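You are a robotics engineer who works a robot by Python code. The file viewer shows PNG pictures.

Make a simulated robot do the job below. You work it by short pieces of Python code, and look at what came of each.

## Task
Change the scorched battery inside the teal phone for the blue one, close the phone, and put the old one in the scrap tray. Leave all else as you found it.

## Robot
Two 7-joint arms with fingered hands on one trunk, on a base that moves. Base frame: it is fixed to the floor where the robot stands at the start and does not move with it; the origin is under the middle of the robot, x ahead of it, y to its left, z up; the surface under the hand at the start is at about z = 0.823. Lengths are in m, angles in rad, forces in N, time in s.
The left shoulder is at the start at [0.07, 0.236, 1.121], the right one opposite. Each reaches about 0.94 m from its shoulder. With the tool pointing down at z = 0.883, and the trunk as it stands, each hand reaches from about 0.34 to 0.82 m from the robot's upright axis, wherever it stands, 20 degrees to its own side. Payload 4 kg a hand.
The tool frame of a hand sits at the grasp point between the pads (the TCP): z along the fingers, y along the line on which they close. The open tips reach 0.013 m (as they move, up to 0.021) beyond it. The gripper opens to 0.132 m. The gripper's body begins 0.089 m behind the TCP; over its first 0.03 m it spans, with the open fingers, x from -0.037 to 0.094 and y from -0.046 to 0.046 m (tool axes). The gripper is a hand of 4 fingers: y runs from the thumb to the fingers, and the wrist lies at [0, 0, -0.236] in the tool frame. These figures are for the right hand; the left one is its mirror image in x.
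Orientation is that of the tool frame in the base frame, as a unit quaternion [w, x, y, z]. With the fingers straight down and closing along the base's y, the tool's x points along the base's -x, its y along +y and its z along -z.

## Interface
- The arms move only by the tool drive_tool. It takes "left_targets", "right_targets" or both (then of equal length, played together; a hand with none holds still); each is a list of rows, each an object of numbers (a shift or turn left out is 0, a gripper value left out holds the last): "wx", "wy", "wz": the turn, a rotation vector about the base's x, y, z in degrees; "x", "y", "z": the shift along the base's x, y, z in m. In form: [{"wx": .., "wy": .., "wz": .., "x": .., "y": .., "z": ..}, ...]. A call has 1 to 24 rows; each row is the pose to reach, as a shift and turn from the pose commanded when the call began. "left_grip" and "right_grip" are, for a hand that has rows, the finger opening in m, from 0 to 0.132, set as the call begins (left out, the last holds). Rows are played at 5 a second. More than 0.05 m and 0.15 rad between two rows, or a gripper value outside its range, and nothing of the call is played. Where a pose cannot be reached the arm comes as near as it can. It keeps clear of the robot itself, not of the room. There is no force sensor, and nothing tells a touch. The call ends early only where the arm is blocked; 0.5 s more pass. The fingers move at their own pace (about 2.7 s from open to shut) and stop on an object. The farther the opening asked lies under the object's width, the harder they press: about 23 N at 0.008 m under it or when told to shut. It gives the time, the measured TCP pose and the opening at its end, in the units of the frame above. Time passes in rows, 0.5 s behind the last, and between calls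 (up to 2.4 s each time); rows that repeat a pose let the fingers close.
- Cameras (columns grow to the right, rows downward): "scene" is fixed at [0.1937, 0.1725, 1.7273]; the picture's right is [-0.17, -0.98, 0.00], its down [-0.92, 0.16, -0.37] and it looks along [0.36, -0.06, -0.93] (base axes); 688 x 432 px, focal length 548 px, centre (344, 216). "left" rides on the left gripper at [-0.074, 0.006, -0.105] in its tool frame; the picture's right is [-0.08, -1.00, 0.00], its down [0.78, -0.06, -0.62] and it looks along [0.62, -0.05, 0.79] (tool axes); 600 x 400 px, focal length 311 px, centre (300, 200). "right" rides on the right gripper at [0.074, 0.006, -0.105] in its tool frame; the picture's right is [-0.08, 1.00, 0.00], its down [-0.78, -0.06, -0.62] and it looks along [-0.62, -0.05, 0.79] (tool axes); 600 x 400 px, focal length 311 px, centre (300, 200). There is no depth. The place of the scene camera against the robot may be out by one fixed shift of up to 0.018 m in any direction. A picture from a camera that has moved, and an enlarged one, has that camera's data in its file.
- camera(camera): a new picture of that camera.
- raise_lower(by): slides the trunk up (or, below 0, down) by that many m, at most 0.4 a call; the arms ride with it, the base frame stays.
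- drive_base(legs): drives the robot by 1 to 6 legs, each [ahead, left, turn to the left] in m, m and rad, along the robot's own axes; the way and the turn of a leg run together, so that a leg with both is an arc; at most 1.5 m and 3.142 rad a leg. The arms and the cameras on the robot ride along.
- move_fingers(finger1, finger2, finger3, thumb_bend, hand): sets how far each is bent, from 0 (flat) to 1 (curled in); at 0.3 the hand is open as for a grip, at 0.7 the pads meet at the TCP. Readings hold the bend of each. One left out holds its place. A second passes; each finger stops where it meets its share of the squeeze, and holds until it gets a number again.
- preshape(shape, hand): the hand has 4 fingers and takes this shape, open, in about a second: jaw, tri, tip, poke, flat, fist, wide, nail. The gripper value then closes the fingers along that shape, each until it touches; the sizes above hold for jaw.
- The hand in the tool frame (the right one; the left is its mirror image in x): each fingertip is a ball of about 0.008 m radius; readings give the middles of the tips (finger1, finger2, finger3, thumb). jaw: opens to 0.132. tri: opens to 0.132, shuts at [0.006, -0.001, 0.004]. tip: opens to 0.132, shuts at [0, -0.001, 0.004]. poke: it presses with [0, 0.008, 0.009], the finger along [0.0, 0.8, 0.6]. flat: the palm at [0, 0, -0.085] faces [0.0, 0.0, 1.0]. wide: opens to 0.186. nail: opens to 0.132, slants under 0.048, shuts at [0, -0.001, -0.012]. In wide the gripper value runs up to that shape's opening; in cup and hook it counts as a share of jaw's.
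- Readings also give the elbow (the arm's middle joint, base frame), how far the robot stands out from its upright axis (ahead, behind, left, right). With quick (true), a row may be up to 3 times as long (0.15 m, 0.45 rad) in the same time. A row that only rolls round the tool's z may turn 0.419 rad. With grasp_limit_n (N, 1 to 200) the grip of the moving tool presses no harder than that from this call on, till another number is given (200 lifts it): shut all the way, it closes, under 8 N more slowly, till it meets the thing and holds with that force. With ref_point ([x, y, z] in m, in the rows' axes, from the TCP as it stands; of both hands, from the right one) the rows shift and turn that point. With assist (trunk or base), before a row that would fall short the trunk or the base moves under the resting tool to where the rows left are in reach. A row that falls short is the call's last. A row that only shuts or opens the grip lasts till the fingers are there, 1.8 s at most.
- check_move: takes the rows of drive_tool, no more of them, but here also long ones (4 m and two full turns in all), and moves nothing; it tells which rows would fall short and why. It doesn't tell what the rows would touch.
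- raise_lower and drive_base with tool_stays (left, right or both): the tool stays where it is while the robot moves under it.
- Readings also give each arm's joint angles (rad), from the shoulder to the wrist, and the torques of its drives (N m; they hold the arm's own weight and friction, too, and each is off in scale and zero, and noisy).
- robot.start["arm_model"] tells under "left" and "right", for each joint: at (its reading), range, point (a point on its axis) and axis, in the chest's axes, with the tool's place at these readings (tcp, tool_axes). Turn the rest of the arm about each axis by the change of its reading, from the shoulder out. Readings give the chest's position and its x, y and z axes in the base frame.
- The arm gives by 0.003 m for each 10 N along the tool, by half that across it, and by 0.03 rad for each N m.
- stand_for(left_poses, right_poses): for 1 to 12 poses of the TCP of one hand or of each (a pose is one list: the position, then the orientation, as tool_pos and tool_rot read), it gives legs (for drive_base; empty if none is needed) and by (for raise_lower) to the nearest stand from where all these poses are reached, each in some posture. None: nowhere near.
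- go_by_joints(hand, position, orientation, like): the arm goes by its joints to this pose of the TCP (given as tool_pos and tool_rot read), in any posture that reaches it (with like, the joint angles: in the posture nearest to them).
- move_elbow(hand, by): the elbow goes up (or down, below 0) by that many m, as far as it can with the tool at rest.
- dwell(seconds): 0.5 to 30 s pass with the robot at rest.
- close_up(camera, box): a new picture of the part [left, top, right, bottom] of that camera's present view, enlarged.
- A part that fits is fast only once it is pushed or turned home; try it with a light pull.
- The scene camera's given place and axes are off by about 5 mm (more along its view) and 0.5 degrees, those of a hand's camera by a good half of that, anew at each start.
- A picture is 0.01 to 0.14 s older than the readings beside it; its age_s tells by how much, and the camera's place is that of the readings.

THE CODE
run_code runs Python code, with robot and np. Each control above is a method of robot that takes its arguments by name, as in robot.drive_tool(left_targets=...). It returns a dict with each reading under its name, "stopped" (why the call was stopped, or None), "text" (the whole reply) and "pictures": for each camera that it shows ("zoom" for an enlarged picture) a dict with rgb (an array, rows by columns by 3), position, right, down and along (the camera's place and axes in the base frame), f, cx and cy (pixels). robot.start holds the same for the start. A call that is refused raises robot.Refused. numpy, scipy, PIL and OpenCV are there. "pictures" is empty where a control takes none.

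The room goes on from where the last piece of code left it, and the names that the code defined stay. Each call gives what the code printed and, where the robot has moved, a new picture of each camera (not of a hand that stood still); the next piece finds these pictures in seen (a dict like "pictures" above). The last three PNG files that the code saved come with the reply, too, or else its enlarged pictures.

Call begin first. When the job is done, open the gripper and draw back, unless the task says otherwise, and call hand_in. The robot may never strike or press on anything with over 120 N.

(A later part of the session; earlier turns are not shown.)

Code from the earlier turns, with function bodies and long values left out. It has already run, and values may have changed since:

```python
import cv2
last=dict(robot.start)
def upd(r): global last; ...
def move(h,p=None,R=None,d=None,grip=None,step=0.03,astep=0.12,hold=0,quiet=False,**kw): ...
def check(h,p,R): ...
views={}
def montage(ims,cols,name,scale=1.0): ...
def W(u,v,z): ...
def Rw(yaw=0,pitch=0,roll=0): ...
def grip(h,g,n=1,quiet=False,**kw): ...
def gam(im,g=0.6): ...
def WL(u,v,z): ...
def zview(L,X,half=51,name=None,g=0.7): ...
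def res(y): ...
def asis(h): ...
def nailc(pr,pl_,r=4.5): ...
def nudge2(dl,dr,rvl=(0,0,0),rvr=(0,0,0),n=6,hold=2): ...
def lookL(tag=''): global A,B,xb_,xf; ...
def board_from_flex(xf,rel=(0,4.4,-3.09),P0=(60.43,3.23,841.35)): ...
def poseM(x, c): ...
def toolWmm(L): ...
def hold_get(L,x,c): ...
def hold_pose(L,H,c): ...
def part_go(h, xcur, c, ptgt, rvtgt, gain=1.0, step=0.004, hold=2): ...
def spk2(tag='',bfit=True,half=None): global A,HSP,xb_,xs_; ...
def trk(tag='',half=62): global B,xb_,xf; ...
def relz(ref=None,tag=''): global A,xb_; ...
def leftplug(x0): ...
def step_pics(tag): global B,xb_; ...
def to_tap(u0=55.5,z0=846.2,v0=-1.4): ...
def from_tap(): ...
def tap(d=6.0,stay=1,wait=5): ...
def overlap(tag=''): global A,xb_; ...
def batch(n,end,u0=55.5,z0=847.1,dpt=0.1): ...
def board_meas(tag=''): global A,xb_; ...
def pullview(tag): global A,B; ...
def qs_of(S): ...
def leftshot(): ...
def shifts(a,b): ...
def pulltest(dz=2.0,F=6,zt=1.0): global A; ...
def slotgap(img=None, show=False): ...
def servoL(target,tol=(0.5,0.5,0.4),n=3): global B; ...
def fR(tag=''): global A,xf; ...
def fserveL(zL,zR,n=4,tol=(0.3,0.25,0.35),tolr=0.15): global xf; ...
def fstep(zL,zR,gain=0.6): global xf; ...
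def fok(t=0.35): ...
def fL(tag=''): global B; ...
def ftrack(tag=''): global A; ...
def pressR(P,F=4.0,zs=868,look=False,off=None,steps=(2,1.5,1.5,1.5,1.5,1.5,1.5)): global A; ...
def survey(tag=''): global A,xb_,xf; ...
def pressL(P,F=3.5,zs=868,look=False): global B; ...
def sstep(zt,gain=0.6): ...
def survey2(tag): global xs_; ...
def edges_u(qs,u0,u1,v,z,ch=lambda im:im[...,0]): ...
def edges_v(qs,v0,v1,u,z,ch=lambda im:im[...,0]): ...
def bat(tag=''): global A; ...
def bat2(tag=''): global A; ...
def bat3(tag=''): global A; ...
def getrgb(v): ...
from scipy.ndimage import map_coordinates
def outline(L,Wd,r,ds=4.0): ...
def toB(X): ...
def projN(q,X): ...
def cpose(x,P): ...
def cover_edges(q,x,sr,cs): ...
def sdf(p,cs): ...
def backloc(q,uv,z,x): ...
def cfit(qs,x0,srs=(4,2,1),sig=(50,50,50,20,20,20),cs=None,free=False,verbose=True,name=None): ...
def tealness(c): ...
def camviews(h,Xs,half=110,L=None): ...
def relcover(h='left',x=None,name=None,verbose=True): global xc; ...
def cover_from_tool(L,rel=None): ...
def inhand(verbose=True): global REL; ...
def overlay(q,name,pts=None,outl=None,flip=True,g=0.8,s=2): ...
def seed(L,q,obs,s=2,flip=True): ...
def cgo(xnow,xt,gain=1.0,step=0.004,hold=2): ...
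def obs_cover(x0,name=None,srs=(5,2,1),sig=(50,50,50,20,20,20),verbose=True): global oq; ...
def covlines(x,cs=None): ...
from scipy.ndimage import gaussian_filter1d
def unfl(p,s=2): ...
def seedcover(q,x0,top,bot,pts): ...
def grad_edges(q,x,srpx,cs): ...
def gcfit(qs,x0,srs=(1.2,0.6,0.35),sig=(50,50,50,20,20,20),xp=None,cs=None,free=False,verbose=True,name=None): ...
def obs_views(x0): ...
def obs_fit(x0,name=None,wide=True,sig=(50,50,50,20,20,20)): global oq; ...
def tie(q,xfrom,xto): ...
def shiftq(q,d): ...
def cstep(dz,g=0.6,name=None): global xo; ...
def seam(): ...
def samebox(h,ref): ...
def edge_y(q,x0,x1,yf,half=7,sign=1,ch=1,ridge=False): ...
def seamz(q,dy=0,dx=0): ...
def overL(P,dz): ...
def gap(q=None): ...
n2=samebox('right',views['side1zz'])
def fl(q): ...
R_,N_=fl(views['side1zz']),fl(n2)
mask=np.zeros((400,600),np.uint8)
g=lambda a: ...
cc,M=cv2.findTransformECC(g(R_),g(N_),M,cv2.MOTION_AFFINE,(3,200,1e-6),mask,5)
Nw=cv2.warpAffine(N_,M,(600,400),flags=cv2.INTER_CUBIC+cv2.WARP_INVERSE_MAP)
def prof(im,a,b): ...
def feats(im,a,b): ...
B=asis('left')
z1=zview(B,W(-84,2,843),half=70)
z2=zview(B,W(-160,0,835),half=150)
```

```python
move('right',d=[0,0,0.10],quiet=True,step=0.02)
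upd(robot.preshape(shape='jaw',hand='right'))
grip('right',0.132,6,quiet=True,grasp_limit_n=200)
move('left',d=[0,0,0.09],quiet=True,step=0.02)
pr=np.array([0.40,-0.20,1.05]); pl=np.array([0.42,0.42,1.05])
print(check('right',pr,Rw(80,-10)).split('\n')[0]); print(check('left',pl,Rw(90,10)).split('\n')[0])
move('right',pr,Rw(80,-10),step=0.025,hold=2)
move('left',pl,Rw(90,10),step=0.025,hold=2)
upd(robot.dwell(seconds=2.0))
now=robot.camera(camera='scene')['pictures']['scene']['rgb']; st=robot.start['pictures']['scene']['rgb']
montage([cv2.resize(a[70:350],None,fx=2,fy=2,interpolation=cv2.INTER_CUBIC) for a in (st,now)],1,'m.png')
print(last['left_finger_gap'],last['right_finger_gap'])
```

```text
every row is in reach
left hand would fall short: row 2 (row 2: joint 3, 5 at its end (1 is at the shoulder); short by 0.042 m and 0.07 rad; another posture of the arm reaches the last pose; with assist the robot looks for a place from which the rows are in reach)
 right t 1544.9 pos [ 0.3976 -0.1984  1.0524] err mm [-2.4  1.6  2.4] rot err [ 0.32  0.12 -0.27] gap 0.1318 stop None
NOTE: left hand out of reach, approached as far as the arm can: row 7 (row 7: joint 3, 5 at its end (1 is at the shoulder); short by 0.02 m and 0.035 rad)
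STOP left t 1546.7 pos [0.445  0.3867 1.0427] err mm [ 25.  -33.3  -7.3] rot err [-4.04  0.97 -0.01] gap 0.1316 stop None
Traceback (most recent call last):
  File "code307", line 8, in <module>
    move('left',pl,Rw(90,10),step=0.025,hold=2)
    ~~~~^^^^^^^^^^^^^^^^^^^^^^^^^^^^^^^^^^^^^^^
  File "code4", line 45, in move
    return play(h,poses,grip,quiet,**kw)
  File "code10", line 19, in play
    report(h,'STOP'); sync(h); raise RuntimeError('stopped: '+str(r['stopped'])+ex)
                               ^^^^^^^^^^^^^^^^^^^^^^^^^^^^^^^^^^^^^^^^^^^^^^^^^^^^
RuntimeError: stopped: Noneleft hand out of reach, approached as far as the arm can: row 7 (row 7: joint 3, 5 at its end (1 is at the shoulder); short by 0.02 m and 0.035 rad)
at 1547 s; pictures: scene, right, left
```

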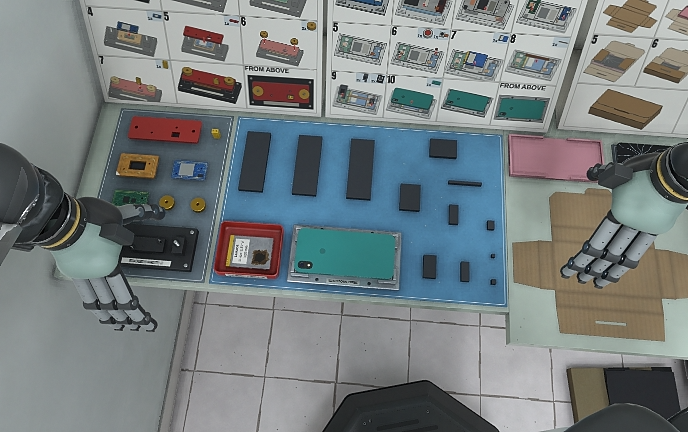

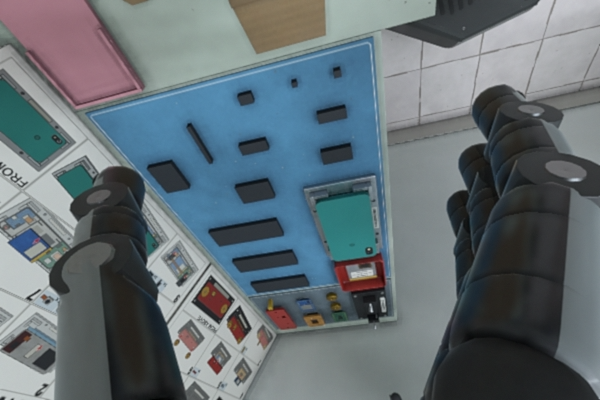

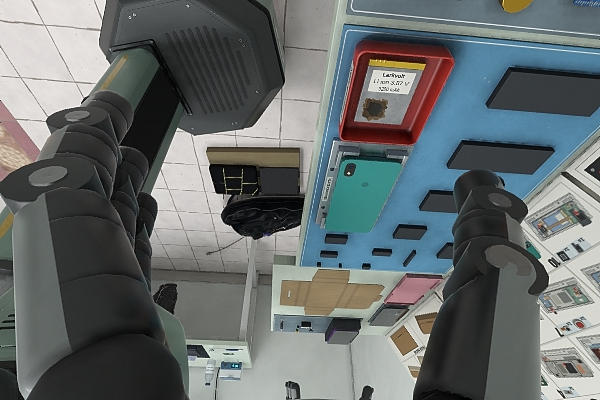

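```python
print('elbow',last['left_elbow'],'torques',np.round(last['left_joint torques'],1))
now=robot.camera(camera='scene')['pictures']['scene']['rgb']; st=robot.start['pictures']['scene']['rgb']
pl=np.array([0.50,0.33,1.04]); t=check('left',pl,Rw(90,12)); print(t.split('\n')[0])
if t.startswith('every'): move('left',pl,Rw(90,12),step=0.02,hold=2)
upd(robot.dwell(seconds=2.0))
print('elbow',last['left_elbow'],'torques',np.round(last['left_joint torques'],1),last['left_finger_gap'],last['right_finger_gap'])
montage([cv2.resize(a[70:350],None,fx=2,fy=2,interpolation=cv2.INTER_CUBIC) for a in (st,now)],1,'m.png')
```

```text
elbow [0.18, 0.5537, 1.3154] torques [ 10.5 -10.8   7.4  -4.3   0.2   0.5   0.2]
every row is in reach
 left t 1548.2 pos [0.5005 0.3283 1.0369] err mm [ 0.5 -1.7 -3.1] rot err [ 0.06  0.11 -0.17] gap 0.1316 stop None
elbow [0.2366, 0.5083, 1.3447] torques [14.2 -7.6  6.6 -4.8  0.3  0.3  0.2] 0.1316 0.1318
at 1550 s; pictures: scene, left, m.png
```

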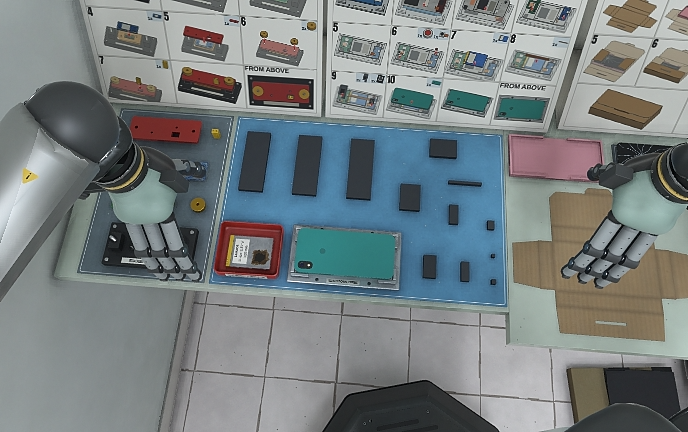

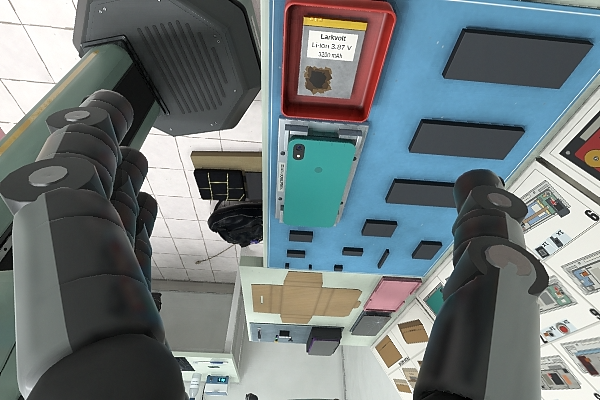

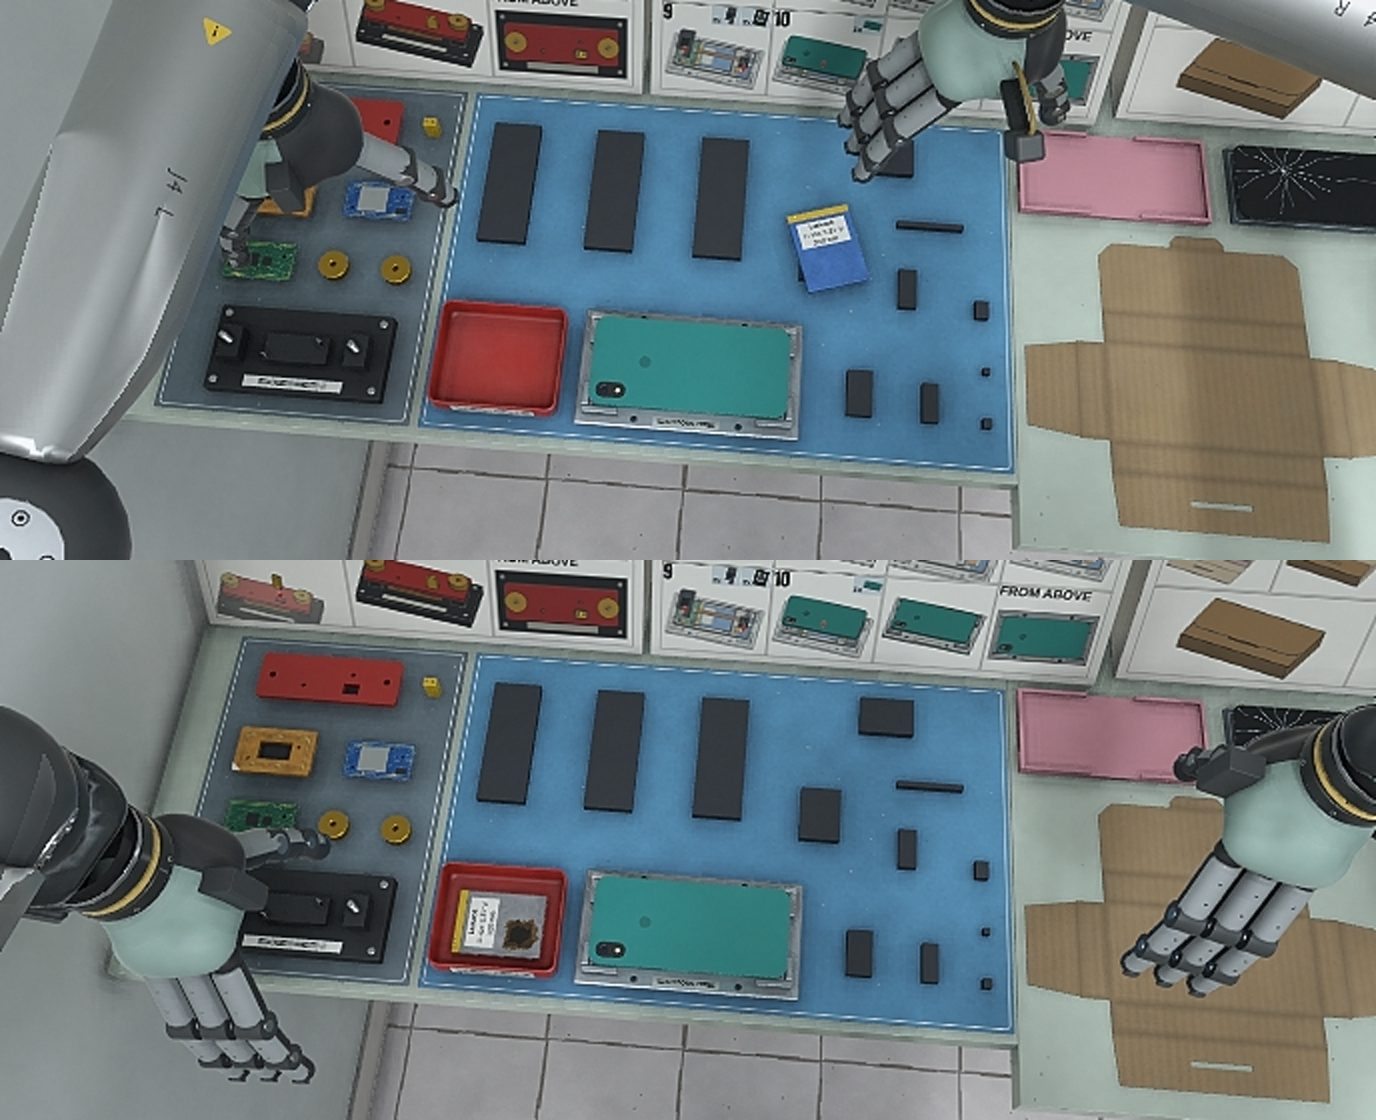

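Request:
hand_in()

```text
Handed in.
```

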